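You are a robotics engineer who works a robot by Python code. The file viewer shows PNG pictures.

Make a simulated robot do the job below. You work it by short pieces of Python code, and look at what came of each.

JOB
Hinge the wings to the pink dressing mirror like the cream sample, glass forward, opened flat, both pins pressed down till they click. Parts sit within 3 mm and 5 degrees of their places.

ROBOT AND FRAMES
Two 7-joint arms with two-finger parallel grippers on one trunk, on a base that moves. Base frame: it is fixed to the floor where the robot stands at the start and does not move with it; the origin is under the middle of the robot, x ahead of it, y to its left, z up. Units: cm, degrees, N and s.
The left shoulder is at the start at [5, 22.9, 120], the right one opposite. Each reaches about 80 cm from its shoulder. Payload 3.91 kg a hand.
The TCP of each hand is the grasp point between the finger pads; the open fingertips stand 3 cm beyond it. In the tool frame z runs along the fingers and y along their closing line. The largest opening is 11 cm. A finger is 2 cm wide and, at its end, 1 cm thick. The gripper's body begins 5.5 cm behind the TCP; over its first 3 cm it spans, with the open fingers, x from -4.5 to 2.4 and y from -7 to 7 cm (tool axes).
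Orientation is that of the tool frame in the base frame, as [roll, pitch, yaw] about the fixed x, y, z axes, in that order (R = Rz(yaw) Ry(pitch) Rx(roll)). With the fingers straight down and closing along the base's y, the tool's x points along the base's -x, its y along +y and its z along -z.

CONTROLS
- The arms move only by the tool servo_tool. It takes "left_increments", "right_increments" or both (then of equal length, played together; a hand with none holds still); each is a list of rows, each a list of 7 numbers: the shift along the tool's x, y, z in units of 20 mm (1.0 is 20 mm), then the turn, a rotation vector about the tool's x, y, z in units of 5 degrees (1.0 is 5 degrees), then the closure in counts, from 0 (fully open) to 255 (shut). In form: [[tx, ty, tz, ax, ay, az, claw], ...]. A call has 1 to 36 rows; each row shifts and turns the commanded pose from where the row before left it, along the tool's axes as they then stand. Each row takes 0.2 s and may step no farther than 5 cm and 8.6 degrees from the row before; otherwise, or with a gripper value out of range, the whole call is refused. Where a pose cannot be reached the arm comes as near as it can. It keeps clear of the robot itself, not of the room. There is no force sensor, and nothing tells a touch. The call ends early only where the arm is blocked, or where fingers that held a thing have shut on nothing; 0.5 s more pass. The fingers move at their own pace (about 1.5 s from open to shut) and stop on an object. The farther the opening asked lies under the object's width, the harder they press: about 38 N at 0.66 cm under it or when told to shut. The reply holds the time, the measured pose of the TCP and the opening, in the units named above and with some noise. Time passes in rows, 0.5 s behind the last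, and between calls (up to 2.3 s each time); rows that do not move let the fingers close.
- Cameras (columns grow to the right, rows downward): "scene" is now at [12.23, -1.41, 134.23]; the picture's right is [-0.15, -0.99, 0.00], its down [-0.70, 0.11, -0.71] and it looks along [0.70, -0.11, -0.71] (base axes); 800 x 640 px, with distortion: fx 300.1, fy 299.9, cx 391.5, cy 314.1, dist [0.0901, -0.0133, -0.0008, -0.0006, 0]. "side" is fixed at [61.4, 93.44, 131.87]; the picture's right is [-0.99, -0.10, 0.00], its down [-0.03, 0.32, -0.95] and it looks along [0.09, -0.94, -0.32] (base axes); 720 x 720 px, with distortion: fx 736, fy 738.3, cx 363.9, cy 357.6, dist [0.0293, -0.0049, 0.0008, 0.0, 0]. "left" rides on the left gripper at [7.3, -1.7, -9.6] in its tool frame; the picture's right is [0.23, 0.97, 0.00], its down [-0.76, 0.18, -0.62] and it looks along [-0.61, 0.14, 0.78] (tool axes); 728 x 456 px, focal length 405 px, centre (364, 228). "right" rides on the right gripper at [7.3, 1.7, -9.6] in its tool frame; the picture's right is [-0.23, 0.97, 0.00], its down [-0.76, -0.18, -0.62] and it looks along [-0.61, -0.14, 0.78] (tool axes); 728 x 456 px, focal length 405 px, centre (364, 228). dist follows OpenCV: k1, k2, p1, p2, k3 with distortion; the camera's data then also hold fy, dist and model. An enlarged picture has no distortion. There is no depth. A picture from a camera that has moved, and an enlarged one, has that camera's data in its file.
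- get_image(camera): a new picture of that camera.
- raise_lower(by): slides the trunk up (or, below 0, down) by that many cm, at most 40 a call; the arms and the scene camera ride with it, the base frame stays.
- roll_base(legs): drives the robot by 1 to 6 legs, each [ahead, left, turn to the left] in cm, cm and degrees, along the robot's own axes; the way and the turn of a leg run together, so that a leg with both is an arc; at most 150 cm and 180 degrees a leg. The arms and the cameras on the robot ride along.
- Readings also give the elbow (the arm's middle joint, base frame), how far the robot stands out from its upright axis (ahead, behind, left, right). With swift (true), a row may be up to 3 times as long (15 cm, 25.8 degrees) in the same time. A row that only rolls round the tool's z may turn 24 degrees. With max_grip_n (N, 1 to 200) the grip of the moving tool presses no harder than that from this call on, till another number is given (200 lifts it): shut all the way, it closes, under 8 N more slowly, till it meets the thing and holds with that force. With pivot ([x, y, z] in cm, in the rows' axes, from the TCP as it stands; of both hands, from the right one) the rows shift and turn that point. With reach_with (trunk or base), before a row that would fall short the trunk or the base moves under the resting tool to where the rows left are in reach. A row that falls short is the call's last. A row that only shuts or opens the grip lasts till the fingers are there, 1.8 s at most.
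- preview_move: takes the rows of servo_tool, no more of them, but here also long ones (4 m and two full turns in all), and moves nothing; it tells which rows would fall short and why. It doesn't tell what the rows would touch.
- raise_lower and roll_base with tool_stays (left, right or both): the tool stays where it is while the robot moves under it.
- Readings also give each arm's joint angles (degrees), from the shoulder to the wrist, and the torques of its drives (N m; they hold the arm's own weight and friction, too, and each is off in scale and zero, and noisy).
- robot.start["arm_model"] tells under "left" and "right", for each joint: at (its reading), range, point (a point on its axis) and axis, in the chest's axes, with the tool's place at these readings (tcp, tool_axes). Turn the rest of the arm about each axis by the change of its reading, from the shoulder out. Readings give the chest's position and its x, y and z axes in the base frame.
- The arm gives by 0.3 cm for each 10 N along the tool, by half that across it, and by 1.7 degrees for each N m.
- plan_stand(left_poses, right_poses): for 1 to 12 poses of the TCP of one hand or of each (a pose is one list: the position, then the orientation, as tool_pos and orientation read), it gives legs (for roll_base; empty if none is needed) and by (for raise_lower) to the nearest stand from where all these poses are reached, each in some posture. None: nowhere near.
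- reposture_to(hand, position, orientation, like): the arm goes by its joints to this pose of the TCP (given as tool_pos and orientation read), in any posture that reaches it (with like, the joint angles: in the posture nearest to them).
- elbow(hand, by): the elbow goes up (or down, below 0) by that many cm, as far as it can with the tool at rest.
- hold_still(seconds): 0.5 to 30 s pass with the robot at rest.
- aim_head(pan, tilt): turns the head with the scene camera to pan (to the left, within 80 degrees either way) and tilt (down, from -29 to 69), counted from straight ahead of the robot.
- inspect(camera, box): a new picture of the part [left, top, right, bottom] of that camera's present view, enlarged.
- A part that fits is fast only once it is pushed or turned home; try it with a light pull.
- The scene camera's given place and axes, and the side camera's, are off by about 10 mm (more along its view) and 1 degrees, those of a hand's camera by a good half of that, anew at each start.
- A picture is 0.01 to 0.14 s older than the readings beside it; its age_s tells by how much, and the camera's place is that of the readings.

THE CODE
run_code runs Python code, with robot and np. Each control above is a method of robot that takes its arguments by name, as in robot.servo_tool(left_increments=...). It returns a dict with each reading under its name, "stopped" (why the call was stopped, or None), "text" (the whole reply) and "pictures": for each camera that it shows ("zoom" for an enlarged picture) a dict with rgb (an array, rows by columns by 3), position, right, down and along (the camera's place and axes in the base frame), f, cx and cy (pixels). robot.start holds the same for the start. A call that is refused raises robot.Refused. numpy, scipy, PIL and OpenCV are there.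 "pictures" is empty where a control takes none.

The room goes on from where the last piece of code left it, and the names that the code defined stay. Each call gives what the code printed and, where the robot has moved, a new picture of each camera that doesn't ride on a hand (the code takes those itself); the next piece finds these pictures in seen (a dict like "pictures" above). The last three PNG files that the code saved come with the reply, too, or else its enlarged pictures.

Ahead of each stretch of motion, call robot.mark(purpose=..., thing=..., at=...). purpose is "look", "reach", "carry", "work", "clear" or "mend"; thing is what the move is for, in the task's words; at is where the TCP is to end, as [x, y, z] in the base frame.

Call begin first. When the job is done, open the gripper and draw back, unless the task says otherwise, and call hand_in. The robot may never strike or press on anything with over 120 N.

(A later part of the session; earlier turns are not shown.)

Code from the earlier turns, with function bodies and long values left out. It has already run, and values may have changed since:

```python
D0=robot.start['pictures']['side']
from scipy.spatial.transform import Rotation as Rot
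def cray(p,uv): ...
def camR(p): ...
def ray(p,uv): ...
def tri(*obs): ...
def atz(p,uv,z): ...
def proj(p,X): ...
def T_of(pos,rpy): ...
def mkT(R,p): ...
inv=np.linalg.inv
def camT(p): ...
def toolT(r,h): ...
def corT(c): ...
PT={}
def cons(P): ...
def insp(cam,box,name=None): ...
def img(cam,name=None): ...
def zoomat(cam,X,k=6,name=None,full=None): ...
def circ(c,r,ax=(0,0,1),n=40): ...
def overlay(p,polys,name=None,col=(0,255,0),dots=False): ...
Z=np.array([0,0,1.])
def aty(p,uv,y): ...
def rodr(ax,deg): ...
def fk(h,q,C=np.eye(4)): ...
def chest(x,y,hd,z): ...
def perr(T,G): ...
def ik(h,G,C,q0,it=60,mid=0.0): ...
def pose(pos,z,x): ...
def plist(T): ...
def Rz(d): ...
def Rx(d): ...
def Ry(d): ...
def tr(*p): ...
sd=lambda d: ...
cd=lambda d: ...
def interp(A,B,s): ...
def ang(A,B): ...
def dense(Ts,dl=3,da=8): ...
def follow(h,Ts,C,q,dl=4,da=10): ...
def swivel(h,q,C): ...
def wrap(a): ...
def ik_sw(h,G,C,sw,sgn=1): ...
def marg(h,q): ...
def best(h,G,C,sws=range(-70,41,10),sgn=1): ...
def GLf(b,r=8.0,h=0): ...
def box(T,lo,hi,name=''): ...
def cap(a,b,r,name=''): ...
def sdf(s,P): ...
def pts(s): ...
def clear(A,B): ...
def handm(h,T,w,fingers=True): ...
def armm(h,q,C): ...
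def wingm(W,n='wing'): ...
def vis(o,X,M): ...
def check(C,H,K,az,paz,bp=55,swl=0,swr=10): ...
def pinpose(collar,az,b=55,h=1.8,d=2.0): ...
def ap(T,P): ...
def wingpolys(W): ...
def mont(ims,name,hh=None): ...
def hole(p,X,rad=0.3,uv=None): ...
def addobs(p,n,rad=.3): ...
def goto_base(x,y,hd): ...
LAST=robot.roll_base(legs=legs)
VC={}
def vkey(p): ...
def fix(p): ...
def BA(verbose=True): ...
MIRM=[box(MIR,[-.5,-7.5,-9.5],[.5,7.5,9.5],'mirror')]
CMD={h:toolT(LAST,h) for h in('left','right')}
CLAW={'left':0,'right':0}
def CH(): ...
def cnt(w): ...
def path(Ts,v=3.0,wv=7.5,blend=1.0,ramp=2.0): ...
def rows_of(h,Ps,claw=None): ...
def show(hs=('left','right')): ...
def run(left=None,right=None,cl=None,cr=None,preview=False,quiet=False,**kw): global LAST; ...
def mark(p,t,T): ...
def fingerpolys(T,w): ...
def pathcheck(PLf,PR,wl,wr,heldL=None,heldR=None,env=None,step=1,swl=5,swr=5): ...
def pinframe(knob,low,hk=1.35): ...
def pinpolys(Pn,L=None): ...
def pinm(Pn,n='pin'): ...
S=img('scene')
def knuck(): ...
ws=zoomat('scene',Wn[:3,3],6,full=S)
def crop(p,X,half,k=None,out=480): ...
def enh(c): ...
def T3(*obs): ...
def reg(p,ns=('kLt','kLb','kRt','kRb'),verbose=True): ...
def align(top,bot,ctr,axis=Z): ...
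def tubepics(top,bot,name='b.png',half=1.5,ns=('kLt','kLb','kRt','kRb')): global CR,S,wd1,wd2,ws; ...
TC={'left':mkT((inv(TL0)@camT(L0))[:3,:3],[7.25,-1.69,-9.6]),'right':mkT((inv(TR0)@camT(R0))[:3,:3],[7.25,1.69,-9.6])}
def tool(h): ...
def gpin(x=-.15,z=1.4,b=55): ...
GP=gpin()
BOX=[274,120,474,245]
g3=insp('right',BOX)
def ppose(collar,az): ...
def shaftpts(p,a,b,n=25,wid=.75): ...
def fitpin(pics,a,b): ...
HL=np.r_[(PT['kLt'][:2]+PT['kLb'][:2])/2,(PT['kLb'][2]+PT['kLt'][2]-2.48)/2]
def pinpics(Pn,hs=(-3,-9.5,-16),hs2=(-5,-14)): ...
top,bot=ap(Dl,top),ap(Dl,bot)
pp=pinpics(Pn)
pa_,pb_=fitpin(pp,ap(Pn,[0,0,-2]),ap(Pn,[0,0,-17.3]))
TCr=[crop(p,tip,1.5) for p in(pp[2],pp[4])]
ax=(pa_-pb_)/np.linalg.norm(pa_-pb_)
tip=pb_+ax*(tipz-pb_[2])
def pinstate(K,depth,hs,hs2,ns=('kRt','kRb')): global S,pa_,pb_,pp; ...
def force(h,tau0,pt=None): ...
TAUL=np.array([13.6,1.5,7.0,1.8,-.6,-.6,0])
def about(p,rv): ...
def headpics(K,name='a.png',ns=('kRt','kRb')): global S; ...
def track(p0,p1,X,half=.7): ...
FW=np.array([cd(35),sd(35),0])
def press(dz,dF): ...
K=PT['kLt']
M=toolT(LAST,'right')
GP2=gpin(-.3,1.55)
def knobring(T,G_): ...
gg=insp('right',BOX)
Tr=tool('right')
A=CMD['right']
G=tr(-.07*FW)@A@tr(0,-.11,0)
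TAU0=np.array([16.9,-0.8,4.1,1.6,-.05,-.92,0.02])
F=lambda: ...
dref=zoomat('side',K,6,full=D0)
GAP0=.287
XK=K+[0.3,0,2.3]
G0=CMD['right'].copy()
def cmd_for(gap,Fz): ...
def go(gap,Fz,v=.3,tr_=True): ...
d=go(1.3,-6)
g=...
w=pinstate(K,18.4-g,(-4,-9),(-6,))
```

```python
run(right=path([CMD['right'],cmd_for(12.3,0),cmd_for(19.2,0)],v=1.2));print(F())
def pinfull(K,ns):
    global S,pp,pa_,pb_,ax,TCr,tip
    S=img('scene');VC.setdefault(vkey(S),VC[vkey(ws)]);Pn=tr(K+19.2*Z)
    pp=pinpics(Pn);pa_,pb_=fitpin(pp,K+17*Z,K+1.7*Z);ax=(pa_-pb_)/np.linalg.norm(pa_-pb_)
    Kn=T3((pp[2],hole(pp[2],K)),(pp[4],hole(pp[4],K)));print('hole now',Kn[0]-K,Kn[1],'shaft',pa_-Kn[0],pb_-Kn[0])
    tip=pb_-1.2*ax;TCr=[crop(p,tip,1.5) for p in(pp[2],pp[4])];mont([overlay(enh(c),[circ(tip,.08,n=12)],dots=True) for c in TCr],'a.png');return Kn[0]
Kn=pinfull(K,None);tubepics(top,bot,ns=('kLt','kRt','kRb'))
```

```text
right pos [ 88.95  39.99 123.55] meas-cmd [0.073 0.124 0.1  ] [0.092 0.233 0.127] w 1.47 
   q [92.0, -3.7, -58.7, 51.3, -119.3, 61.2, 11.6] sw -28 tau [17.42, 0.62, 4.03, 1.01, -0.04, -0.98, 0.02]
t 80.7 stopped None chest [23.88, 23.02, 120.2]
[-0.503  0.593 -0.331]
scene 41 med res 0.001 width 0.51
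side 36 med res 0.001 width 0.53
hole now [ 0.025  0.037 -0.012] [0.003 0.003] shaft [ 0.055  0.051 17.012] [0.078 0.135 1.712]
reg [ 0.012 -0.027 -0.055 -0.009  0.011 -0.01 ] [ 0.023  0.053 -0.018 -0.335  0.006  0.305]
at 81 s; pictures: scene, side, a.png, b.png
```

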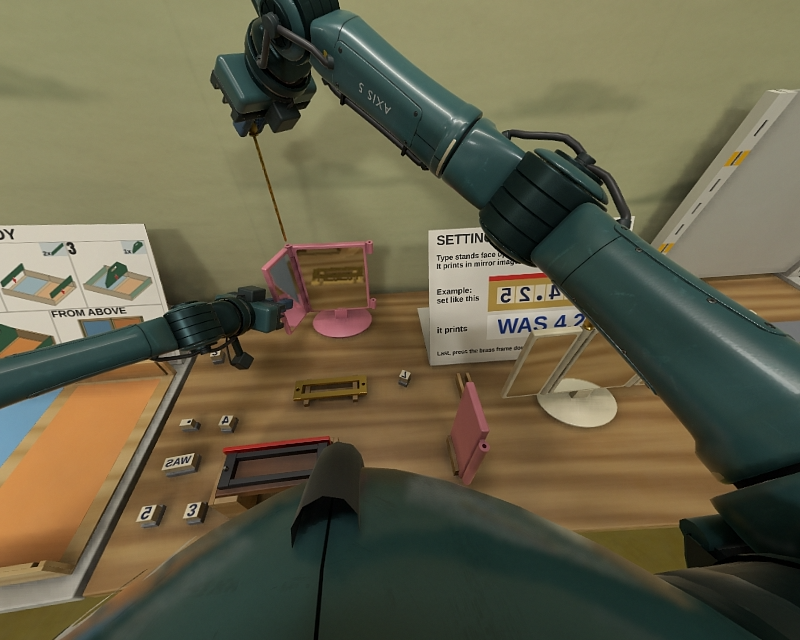

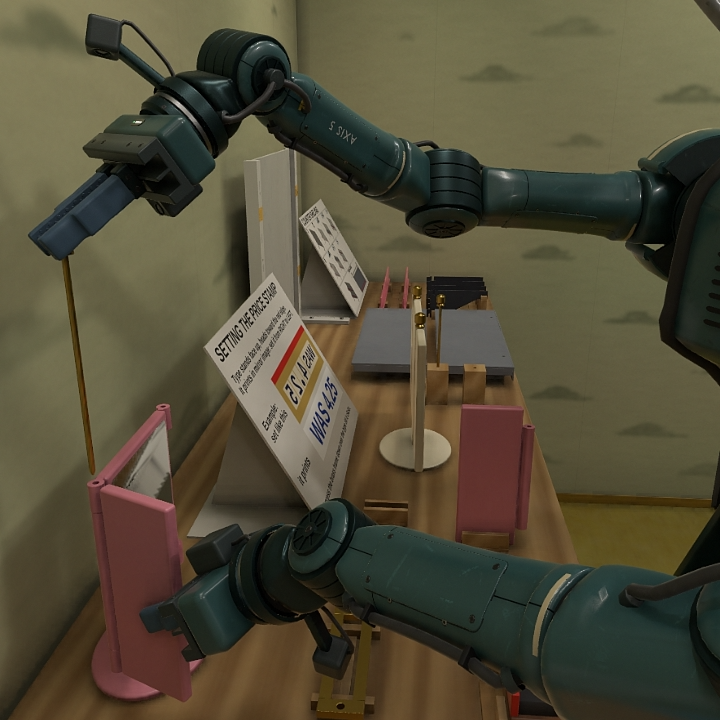

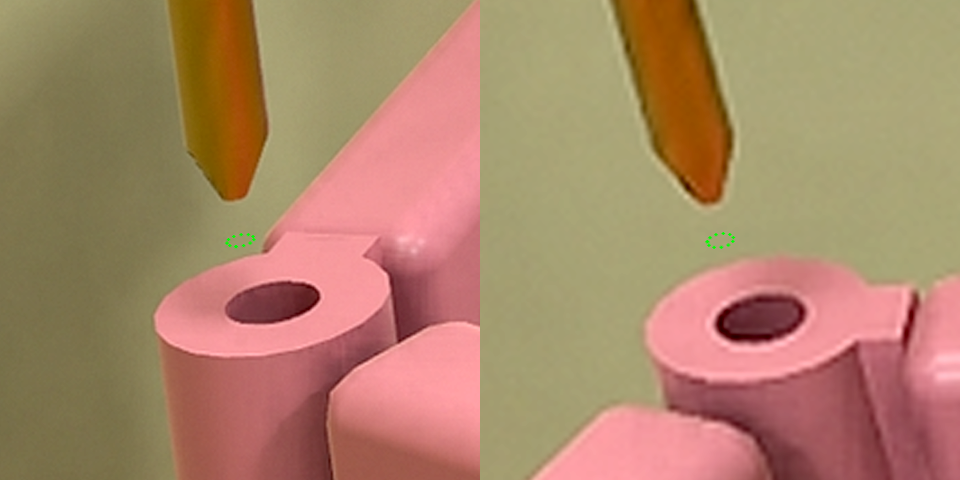

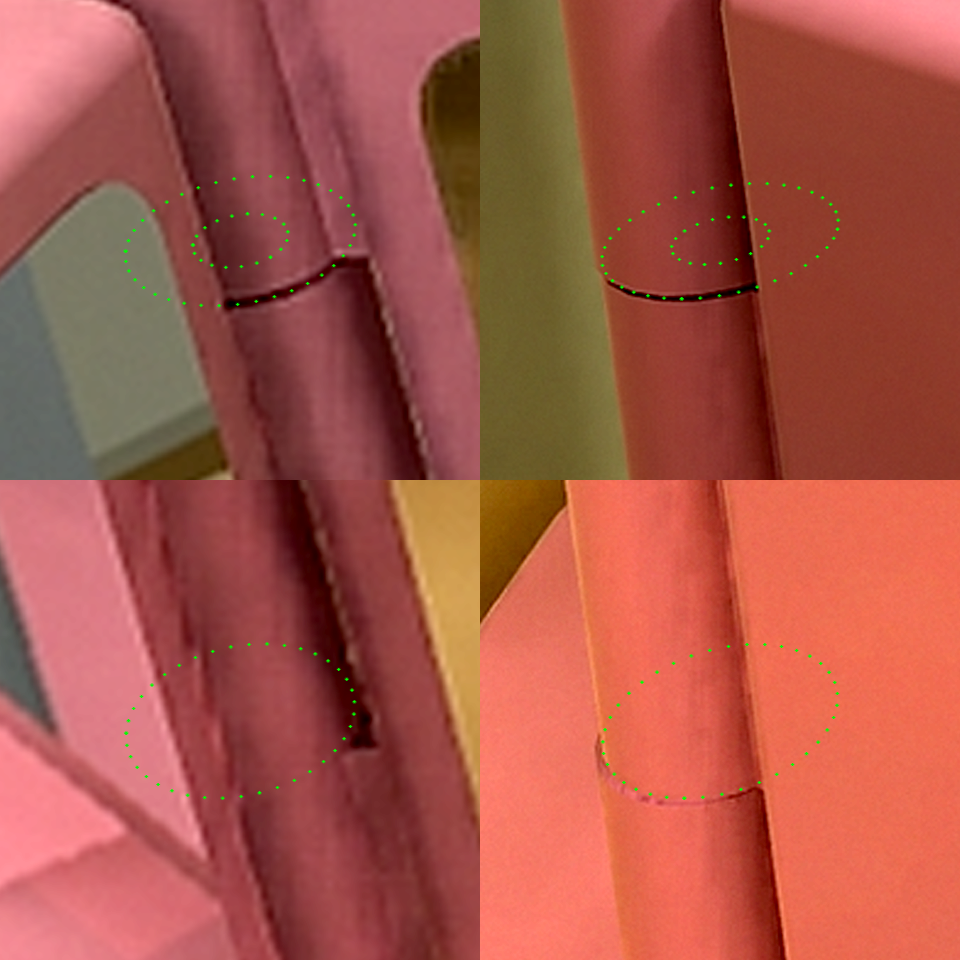

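```python
tip=pb_+ax*(Kn[2]+.8-pb_[2]);Dr=align(tip+18*ax,tip,Kn+[0,-.04,9+.35]);A=CMD['right'];B=Dr@A
G0=about(ap(G0,[0,0,1.5]),np.degrees(Rot.from_matrix(Dr[:3,:3]).as_rotvec()))@G0
mark('work','first pin',cmd_for(0,0))
run(right=path([A,B],v=.2)+path([B,tr(0,0,-3.6)@B],v=.6),quiet=True);print(F())
if np.abs(F()).max()<3:
    run(right=path([CMD['right'],tr(-.03,-.04,0)@cmd_for(9.6,0),tr(-.03,-.04,0)@cmd_for(8.8,6),cmd_for(.6,6)],v=.9),quiet=True)
    d=zoomat('side',K,6,full=D0);print(track(dref,d,XK),F())
    mont([enh(crop(d,K+Z,3))['rgb'],np.asarray(insp('right',BOX)['rgb'])],'a.png')
```

```text
[-0.798  0.097 -0.462]
(array([0.035, 0.607]), np.float32(0.9805102)) [-0.007 -1.255  6.222]
at 88 s; pictures: scene, side, a.png
```

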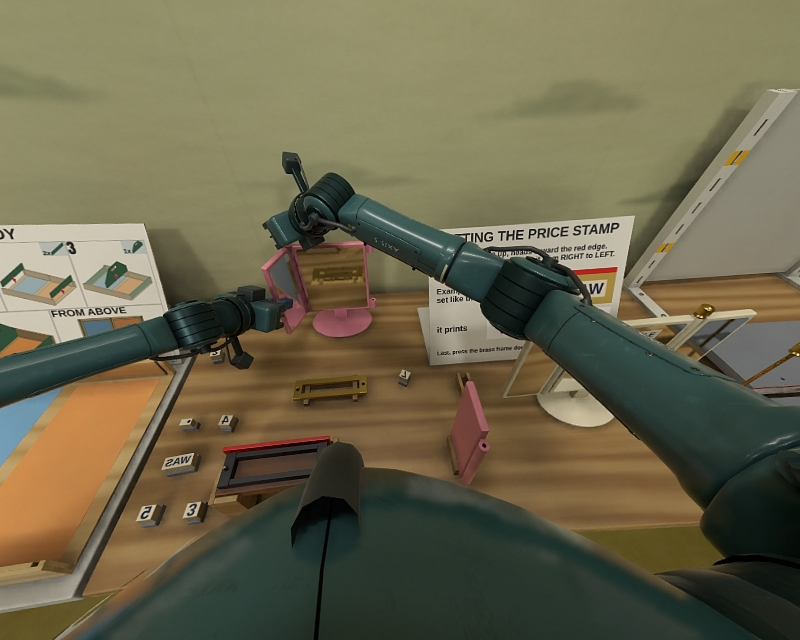

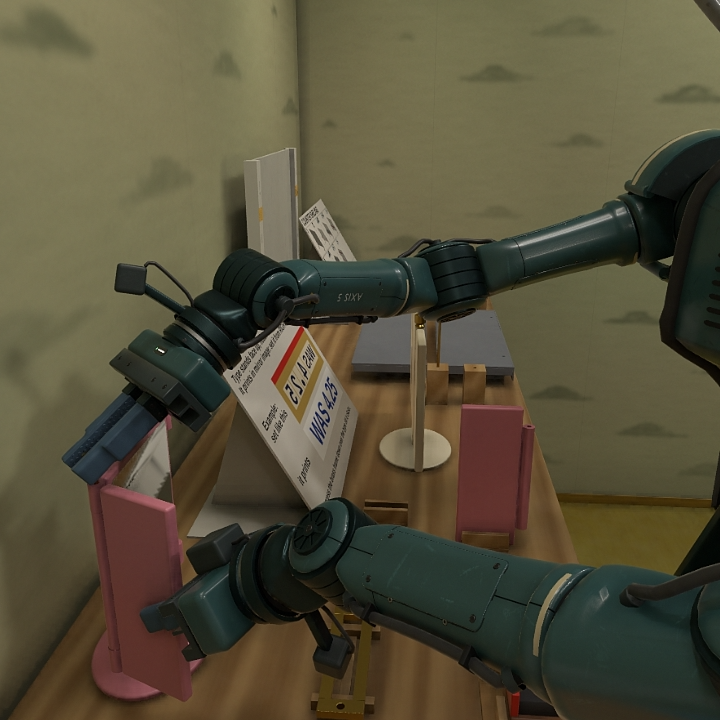

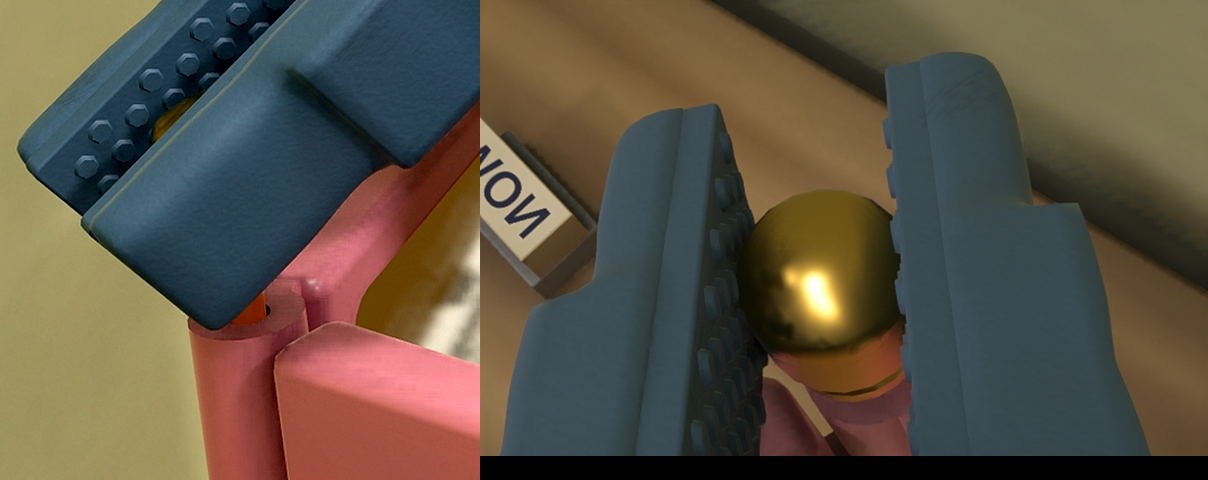

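```python
G0=tr(-.01,-.03,0)@G0
for g in (.05,-.12,-.27): d=go(g,6,v=.2)
d=go(-.3,14,v=.25)
mont([enh(crop(d,K+Z,3))['rgb'],np.asarray(insp('right',BOX)['rgb'])],'a.png')
```

```text
asked 0.05 6 -> gap 0.305 fwd 0.011 (0.99) F [1.938 0.383 6.265] left [ 2.384 -0.571 -1.274]
asked -0.12 6 -> gap 0.146 fwd -0.010 (0.99) F [3.08  1.777 5.566] left [ 1.723 -0.133 -1.076]
asked -0.27 6 -> gap 0.009 fwd -0.007 (0.99) F [3.678 1.871 5.327] left [ 1.323  0.011 -0.96 ]
asked -0.3 14 -> gap -0.018 fwd 0.009 (0.99) F [-2.743 -3.718 14.362] left [-0.364  1.169  0.086]
at 91 s; pictures: scene, side, a.png
```

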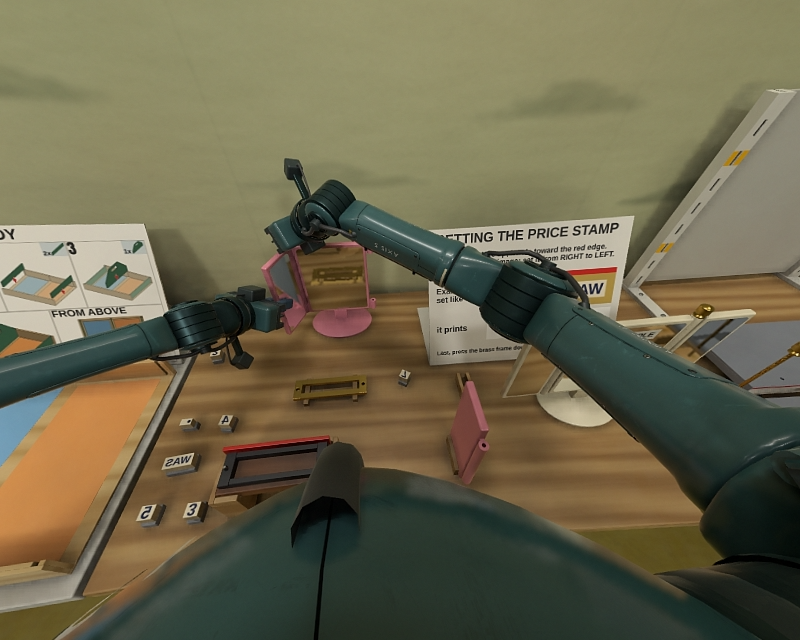

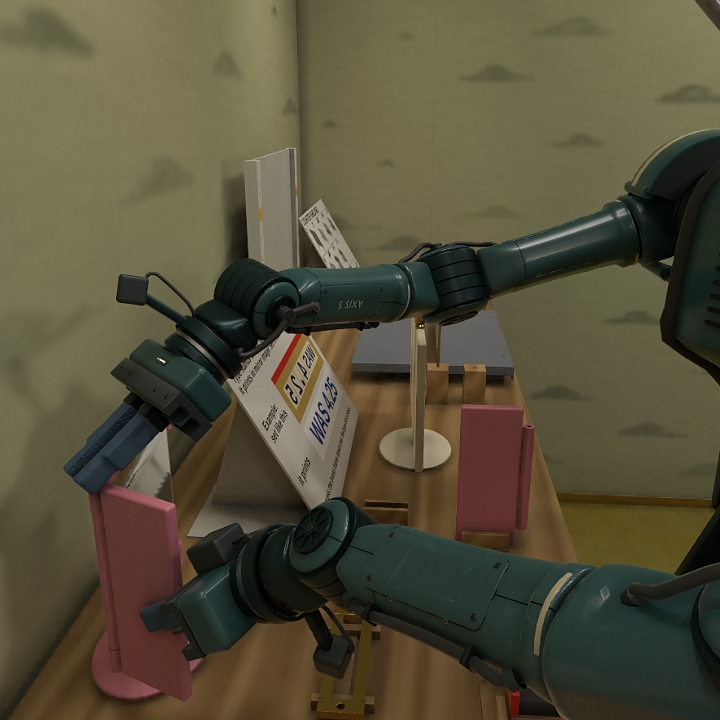

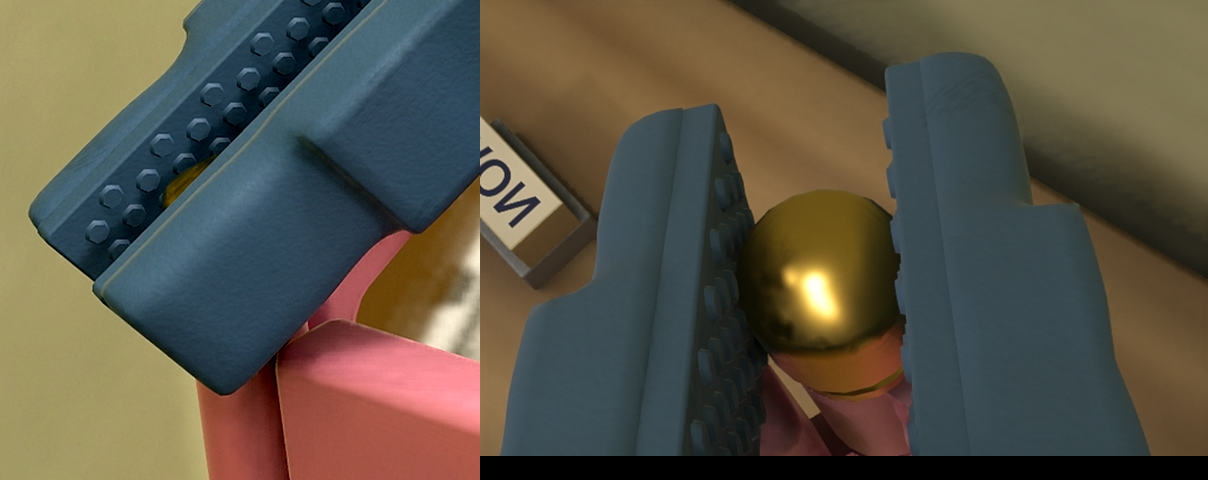

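```python
fref=zoomat('side',PT['kLb'],6,full=D0);XF=PT['kLb']+[0,.3,-2.5]
def frame_lift():
    t,c=track(fref,zoomat('side',PT['kLb'],6,full=D0),XF,1.2);print('      frame fwd %.3f lift %.3f (%.2f)'%(t[0],t[1],c));return t[1]
def cmd_for(gap,Fz):
    kn=ap(G0,[0,0,1.5]);fw=.017*min(Fz,14)+.009*max(Fz-14,0);return tr((gap-GAP0-.057*Fz)*Z+fw*FW)@about(kn,.04*Fz*np.cross(Z,FW))@G0
d=go(-.3,25,v=.2);frame_lift()
DD=[d]
for Fz in (-3,-6.5,-10):
    d=go(0,Fz,v=.35);fl=frame_lift();DD.append(d)
    if GAP0+track(dref,d,XK)[0][1]-fl>.08: break
mont([enh(crop(x,K,3.2))['rgb'] for x in DD],'a.png')
```

```text
asked -0.3 25 -> gap -0.035 fwd 0.064 (0.99) F [-1.048 -1.918 21.14 ] left [ 0.083  2.395 -0.75 ]
      frame fwd 0.002 lift -0.018 (0.99)
asked 0 -3 -> gap 0.091 fwd -0.110 (0.99) F [ 1.806  3.264 -5.96 ] left [-3.44   0.061  3.017]
      frame fwd -0.004 lift 0.036 (0.96)
asked 0 -6.5 -> gap 0.315 fwd -0.136 (0.98) F [ 3.357  3.278 -7.733] left [-0.741 -1.844  2.524]
      frame fwd 0.017 lift 0.121 (0.95)
at 95 s; pictures: scene, side, a.png
```

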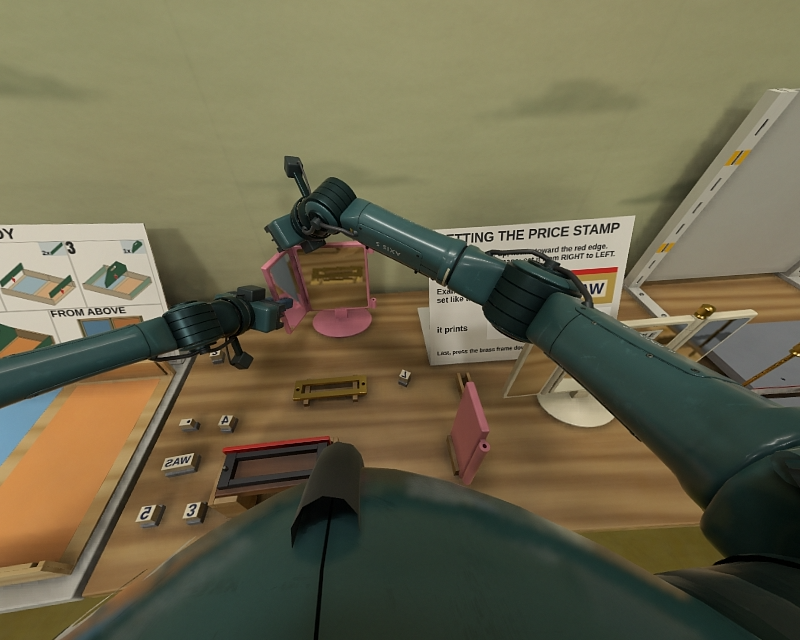

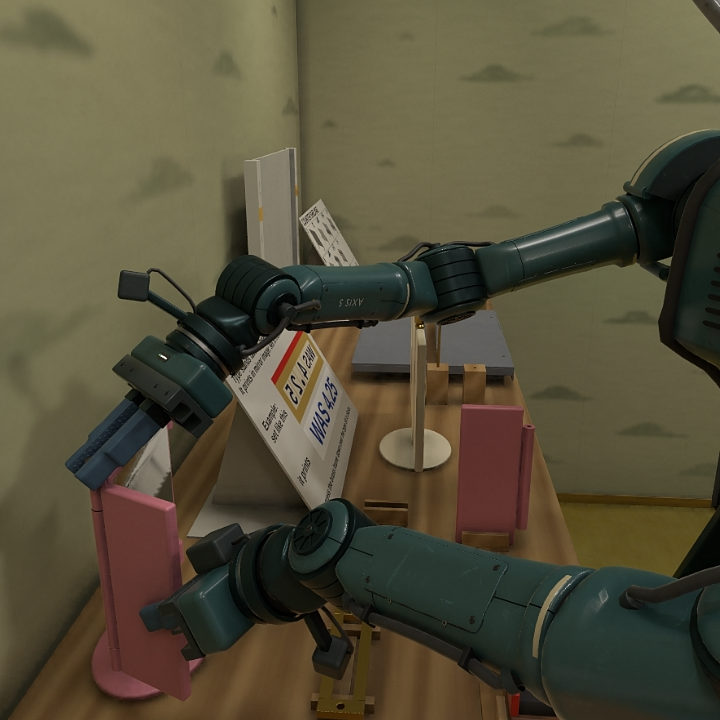

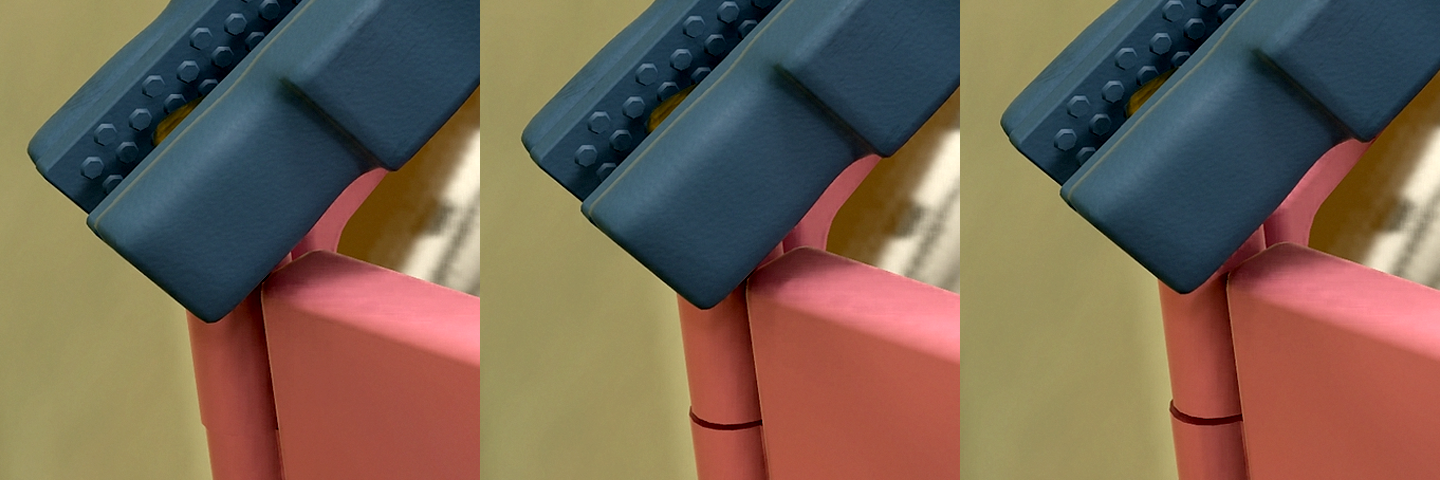

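```python
G0=tr(.05*FW)@G0
for g in (.25,.5):
    d=go(g,-6.5,v=.15);fl=frame_lift();print('      tau',LAST['right_joint torques'])
    if F()[2]<-9.5: break
mont([enh(crop(d,K,3.2))['rgb']],'a.png')
```

```text
asked 0.25 -6.5 -> gap 0.552 fwd -0.110 (0.98) F [ 1.695  1.086 -7.422] left [-2.475 -1.187  2.729]
      frame fwd 0.027 lift 0.030 (0.96)
      tau [21.22, -1.74, 6.49, 3.41, -0.21, -1.9, 0.05]
asked 0.5 -6.5 -> gap 0.892 fwd -0.097 (0.98) F [ 2.114  1.541 -7.715] left [ 2.439 -1.905  1.418]
      frame fwd 0.051 lift 0.079 (0.95)
      tau [21.18, -0.98, 6.61, 3.45, -0.14, -1.92, 0.08]
at 97 s; pictures: scene, side, a.png
```

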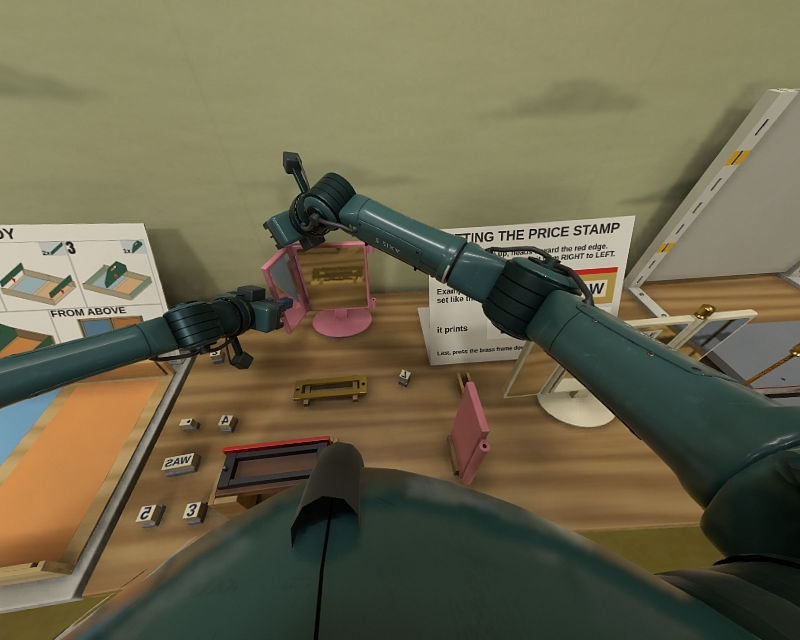

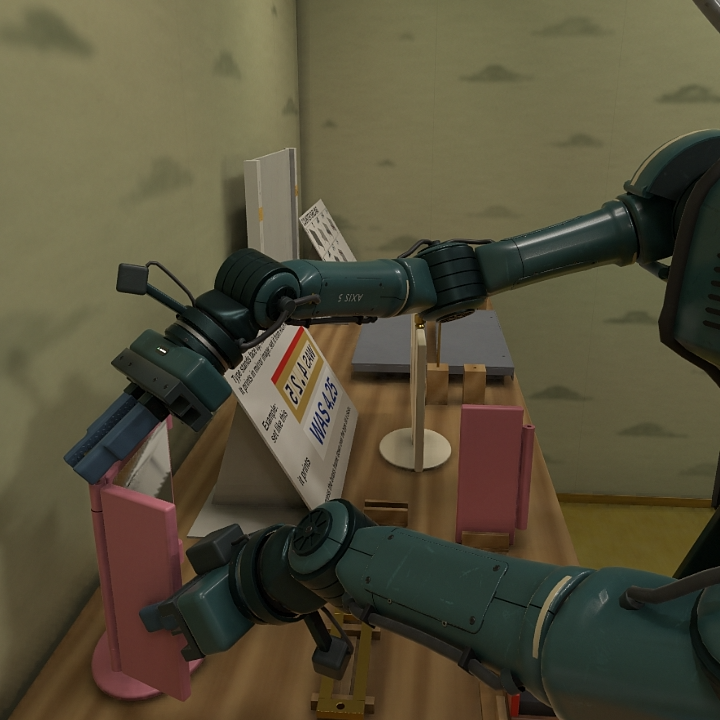

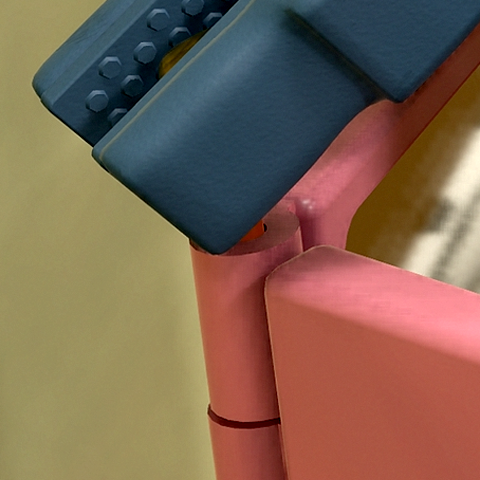

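```python
mark('mend','first pin',cmd_for(.5,6))
run(right=path([CMD['right'],cmd_for(9,-6),cmd_for(10.5,0),cmd_for(13,0)],v=1.0),quiet=True);print(F())
if np.abs(F()).max()<3:
    run(right=path([CMD['right'],tr(-.03,-.04,0)@cmd_for(9.6,0),tr(-.03,-.04,0)@cmd_for(8.8,6),cmd_for(.45,6)],v=1.0),quiet=True)
    d=zoomat('side',K,6,full=D0);print(track(dref,d,XK),F())
    d=go(.62,0)
    mont([enh(crop(d,K+Z,3))['rgb'],np.asarray(insp('right',BOX)['rgb'])],'a.png')
```

```text
[ 0.677  1.382 -0.935]
(array([0.037, 0.592]), np.float32(0.9750441)) [ 0.436 -1.     6.621]
asked 0.62 0 -> gap 0.789 fwd -0.019 (0.98) F [2.321 1.663 0.588] left [ 0.386  0.514 -0.115]
at 105 s; pictures: scene, side, a.png
```

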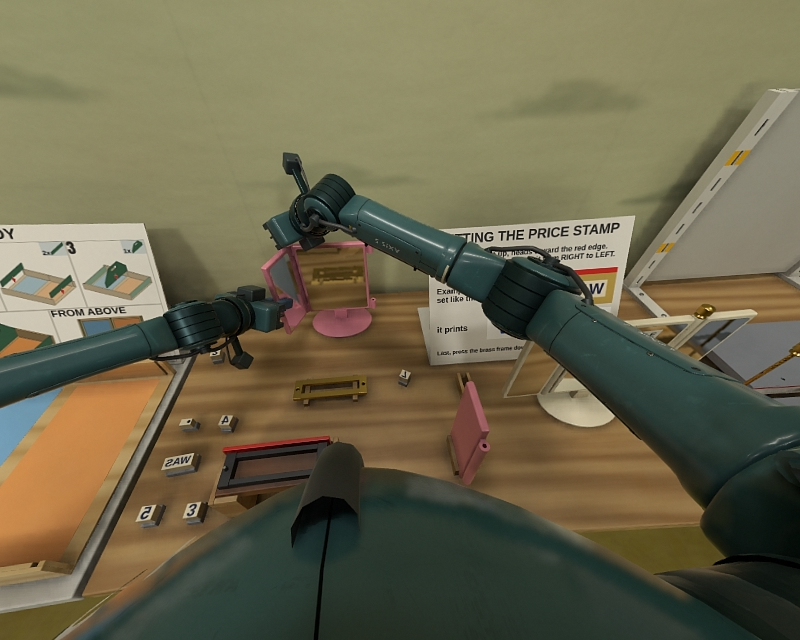

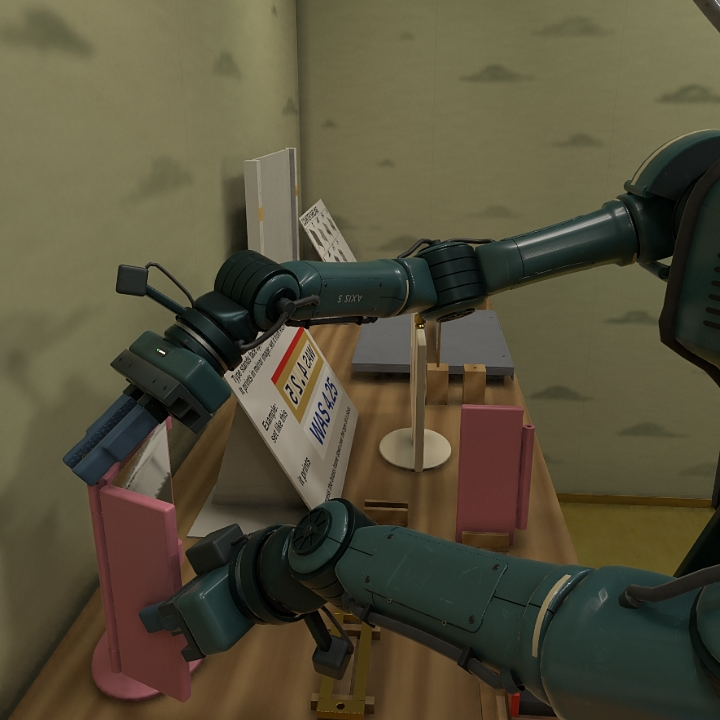

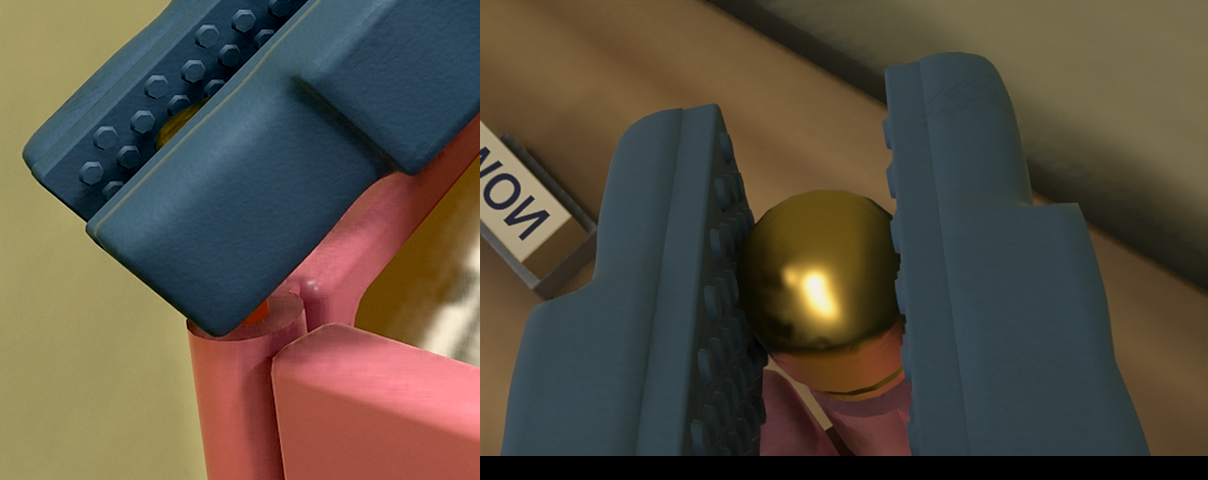

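```python
ev=lambda t:np.array([cd(t),sd(t),0.])
HLn=HL+[.025,.037,0]
A=CMD['left']=mkT(CMD['left'][:3,:3],np.r_[(HLn+8.2*ev(157)+.05*ev(247))[:2],92.42]);RL0=A[:3,:3].copy()
def pushpose(H,th,yaw,r,w,sgn,R0_,z,tg=.63):
    """fingertip corner on the glass; sgn=+1: glass normal is th+90"""
    R=Rz(yaw)@R0_;n=ev(th+90*sgn);loc=np.array([-.96,np.sign(R[:,1]@(n+ev(np.degrees(np.arctan2(-R[1,2],-R[0,2]))+90*sgn)))*w/2,3.0])
    c=H+r*ev(th)+tg*n;p=c-R@loc;p[2]=z;return mkT(R,p)
WO=4.2
def pl(th): return pushpose(HLn,th,np.interp(th,[91,157],[10,0]),5.8,WO,1,RL0,92.42)
Ts=[A]+[pl(t) for t in np.linspace(157,97,13)]
P=[A]+path(Ts,v=.5,blend=.5)
print([ik_sw('left',T,CH(),5).round() for T in (Ts[1],Ts[7],Ts[-1])])
print(min(clear(handm('left',T,WO),handm('right',CMD['right'],1.5)+MIRM) for T in Ts))
r=run(left=P,preview=True)
if 'every row' in r['text']:
    mark('work','left wing (open flat)',pl(91.35))
    run(left=P,cl=cnt(WO));print(F())
def wingfan(H,ths,name='a.png'):
    global S,wA,wB
    S=img('scene');VC.setdefault(vkey(S),VC[vkey(ws)]);X=H+5*ev(ths[0])
    wA=zoomat('scene',X,5,full=S);wB=zoomat('side',X+9*Z,5,full=D0)
    PL=[ap(mkT(Rz(t),H),[[.9,0,9.5],[8.4,0,9.5]]) for t in ths]+wingpolys(mkT(Rz(ths[0]),H))[3:]
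    mont([overlay(wA,PL),overlay(wB,PL)],name)
wingfan(HLn,[97,91.35])
```

```text
[array([  71.,   48.,  -96.,   94., -157.,   23., -119.]), array([  71.,   49.,  -95.,   92., -157.,   24., -116.]), array([  72.,   46.,  -95.,   86., -157.,   26., -114.])]
(5.2, 'left tip', 'mirror')
18 rows: every row is in reach
left pos [85.85 48.76 92.3 ] meas-cmd [-0.126 -0.281 -0.12 ] [-0.2    0.377 -0.244] w 4.15 
   q [67.8, 45.5, -89.6, 86.4, -154.6, 27.0, -120.0] sw 1 tau [14.02, 1.45, 6.31, 1.31, -0.54, -0.5, 0.01]
t 108.9 stopped None chest [23.98, 22.95, 120.11]
[ 0.98   1.391 -3.919]
at 109 s; pictures: scene, side, a.png
```

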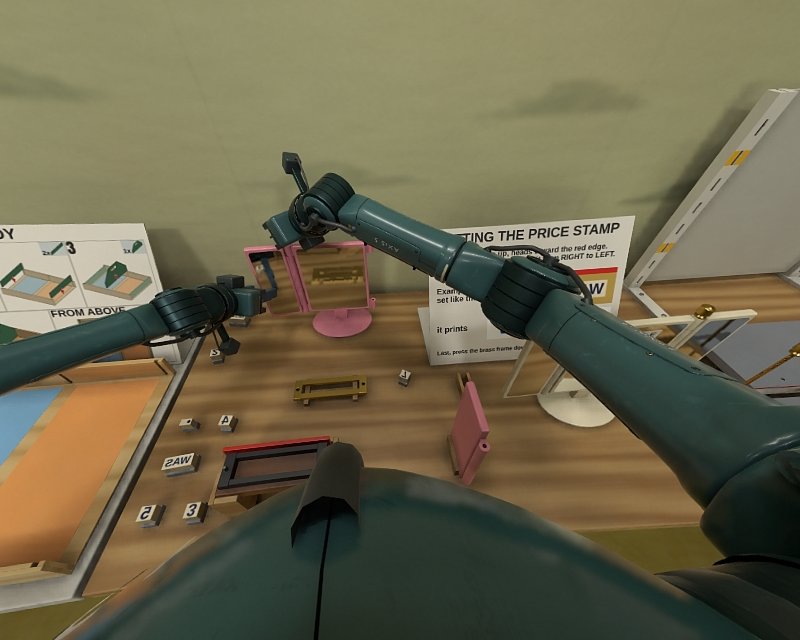

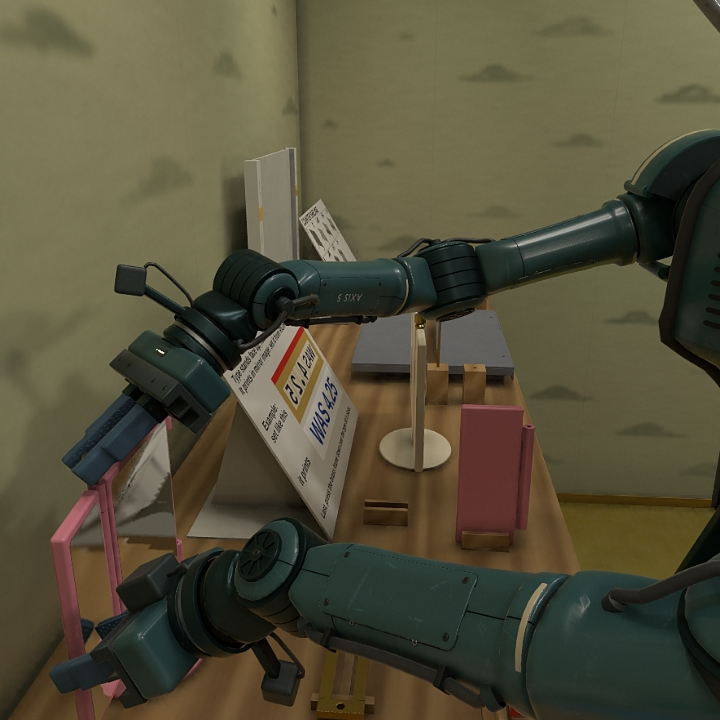

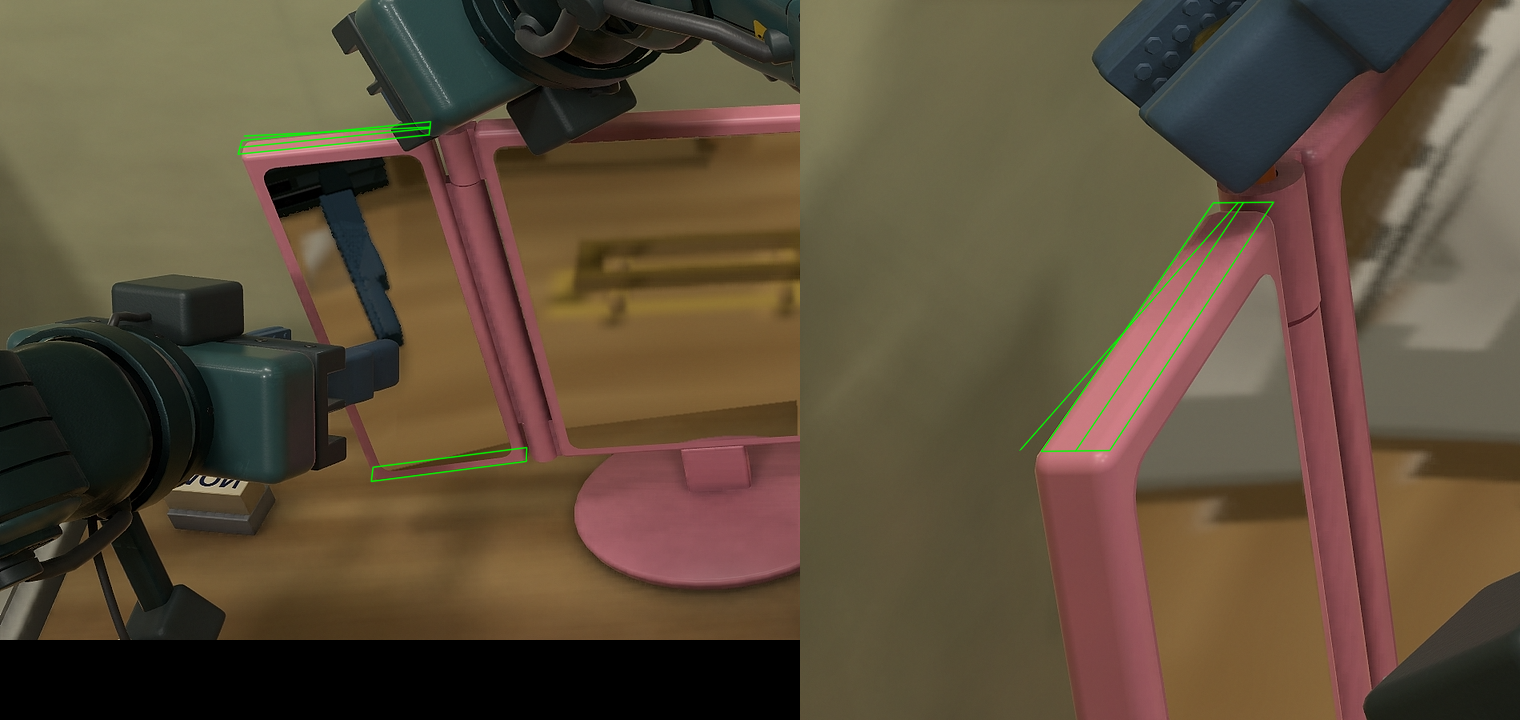

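```python
o,dv=ray(fix(wB),(441,193));lat=ev(135)
for l in(1.3,1.7): X=o+dv*(l-(o-K)@lat)/(dv@lat);print('corner',X-K,(X-K)@ev(45))
run(left=path([CMD['left'],pl(94.3),pl(91.9)],v=.15),quiet=True)
A=CMD['right'];B=tr(.25*Z-.15*ev(45))@A
mark('work','first pin',tr(0,0,-.8)@B)
P=path([A,B],v=.2);run(right=[A]+P+[B],cr=[cnt(2.1)]*(len(P)+1)+[255],max_grip_n=36);print(F())
wingfan(HLn,[91.35,96.35,86.35],'b.png')
d=zoomat('side',K,6,full=D0);gg=insp('right',BOX)
mont([overlay(enh(crop(d,K+1.5*Z,3)),pinpolys(tr(K+.8*Z))[:3],dots=True),np.asarray(gg['rgb'])],'a.png');print(track(dref,d,K+[1.2,0,2.2],.5))
```

```text
corner [-0.36   1.478  0.455] 0.7903013724924743
corner [-0.559  1.845  0.665] 0.9088050192454257
right pos [ 88.72  39.71 105.08] meas-cmd [-0.083 -0.053 -0.047] [-0.418  0.314 -0.027] w 1.46 
   q [72.8, 0.8, -66.3, 59.7, -131.2, 47.7, 17.0] sw -29 tau [16.34, -0.65, 3.68, 1.62, -0.03, -0.77, 0.05]
t 111.9 stopped None chest [23.93, 22.93, 120.11]
[0.315 0.135 0.788]
(array([-0.174,  0.68 ]), np.float32(0.92445135))
at 112 s; pictures: scene, side, b.png, a.png
```

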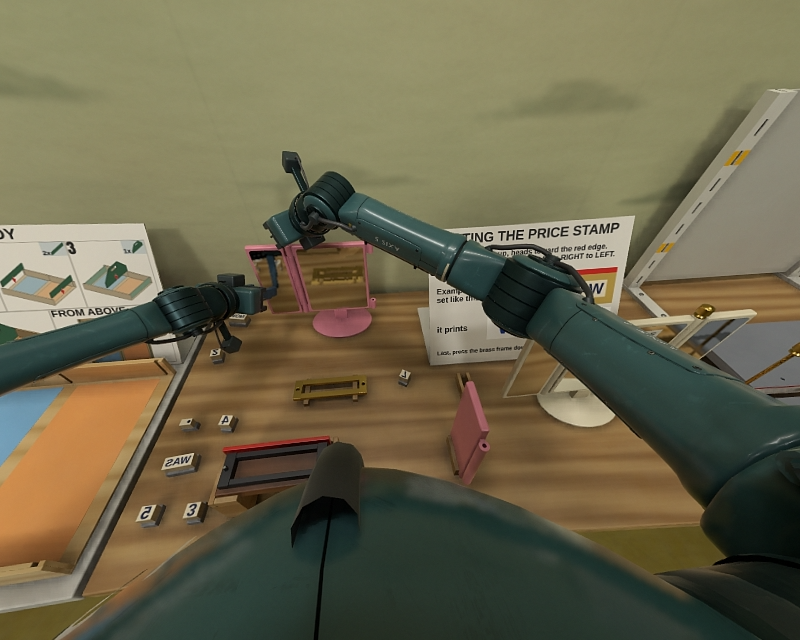

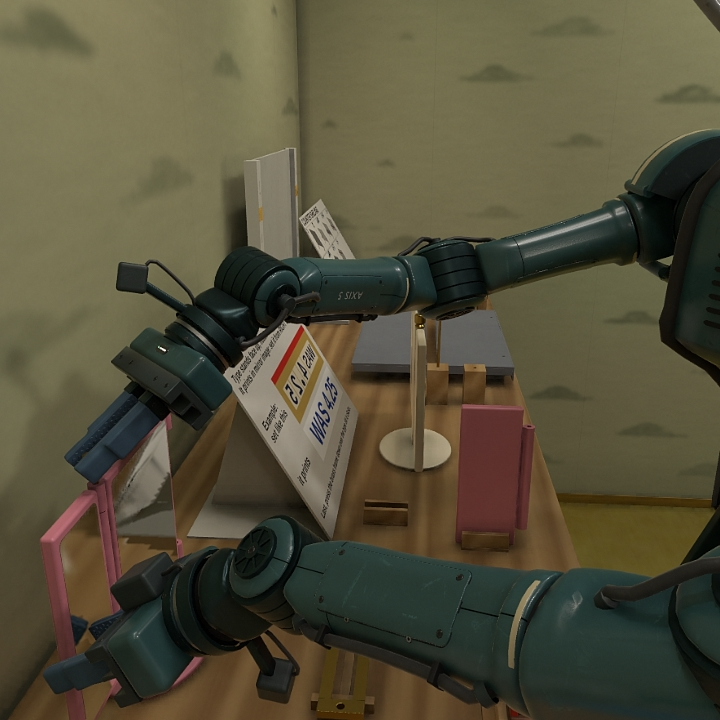

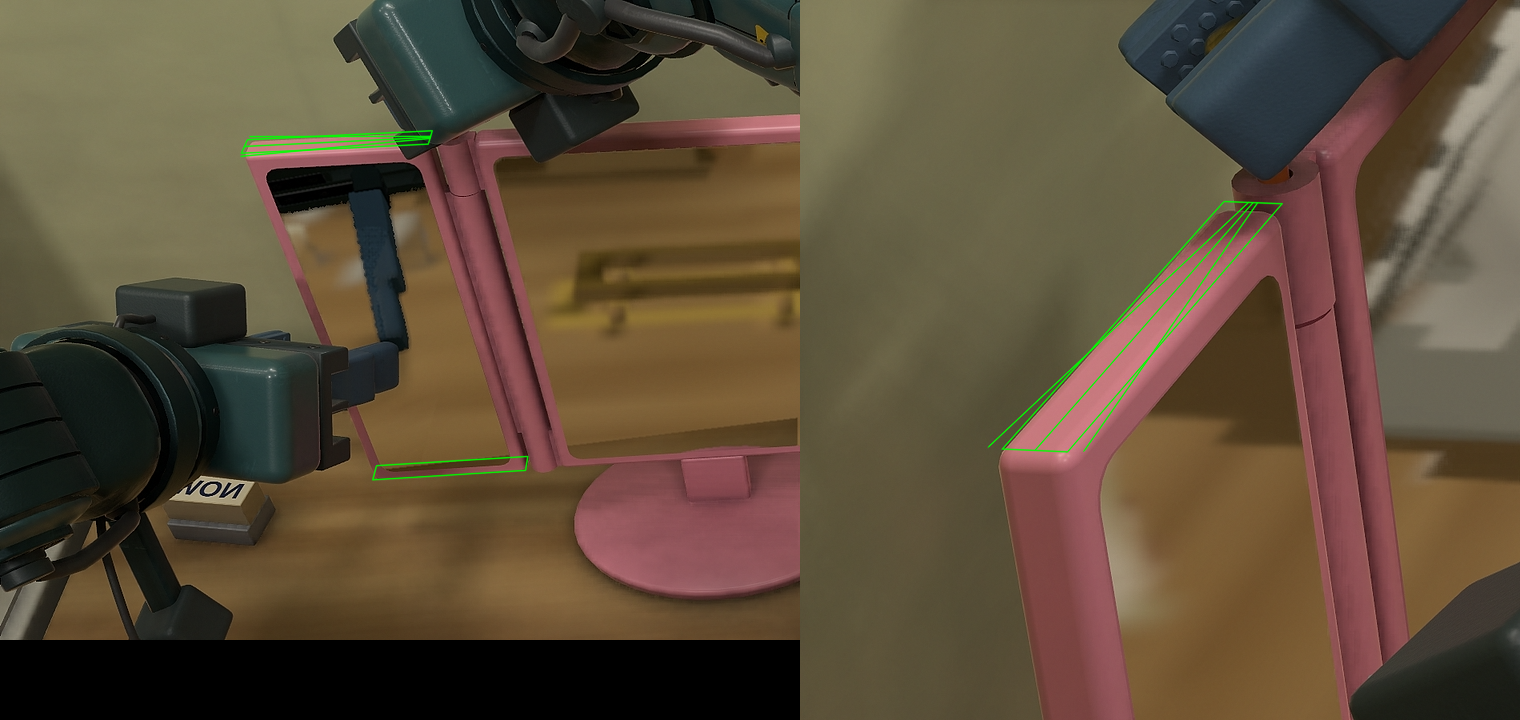

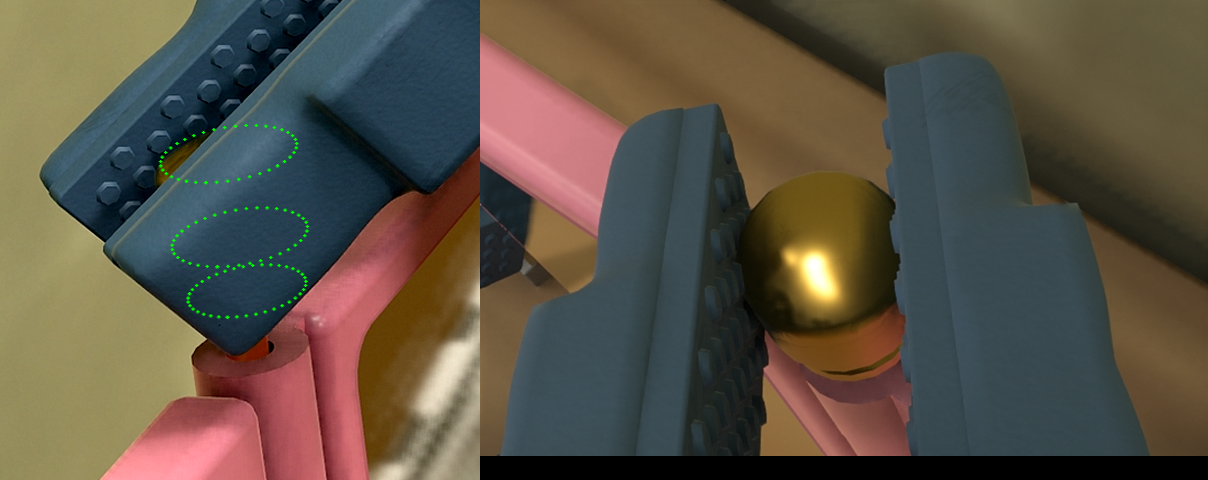

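```python
A=CMD['right'];B=tr(.33*Z)@A
P=path([A,B],v=.2);run(right=[A]+P+[B],cr=[cnt(2.1)]*(len(P)+1)+[255],max_grip_n=36,quiet=True);print(LAST['right_gripper_width'],F())
dref=zoomat('side',K,6,full=D0);fref=zoomat('side',PT['kLb'],6,full=D0);GAP0=.8;XK=K+[0.3,0,3.0];G0=CMD['right'].copy();ga=insp('right',BOX)
def cmd_for(gap,Fz):
    kn=ap(G0,[0,0,1.8]);fw=.013*min(Fz,14)+.008*max(Fz-14,0);return tr((gap-GAP0-.072*Fz)*Z+fw*FW)@about(kn,.04*Fz*np.cross(Z,FW))@G0
run(right=path([G0,cmd_for(.8,6),cmd_for(0,6),cmd_for(0,16)],v=.3),quiet=True)
d=zoomat('side',K,6,full=D0);print(track(dref,d,XK),F(),LAST['right_gripper_width'])
mont([overlay(enh(crop(d,K+Z,3)),pinpolys(tr(K))[:3],dots=True),np.asarray(ga['rgb'])[:,150:600],np.asarray(insp('right',BOX)['rgb'])[:,150:600]],'a.png')
```

```text
1.46 [ 0.813  0.437 -0.632]
(array([ 0.   , -0.792]), np.float32(0.98033196)) [-0.895 -2.83  14.179] 1.44
at 116 s; pictures: scene, side, a.png
```

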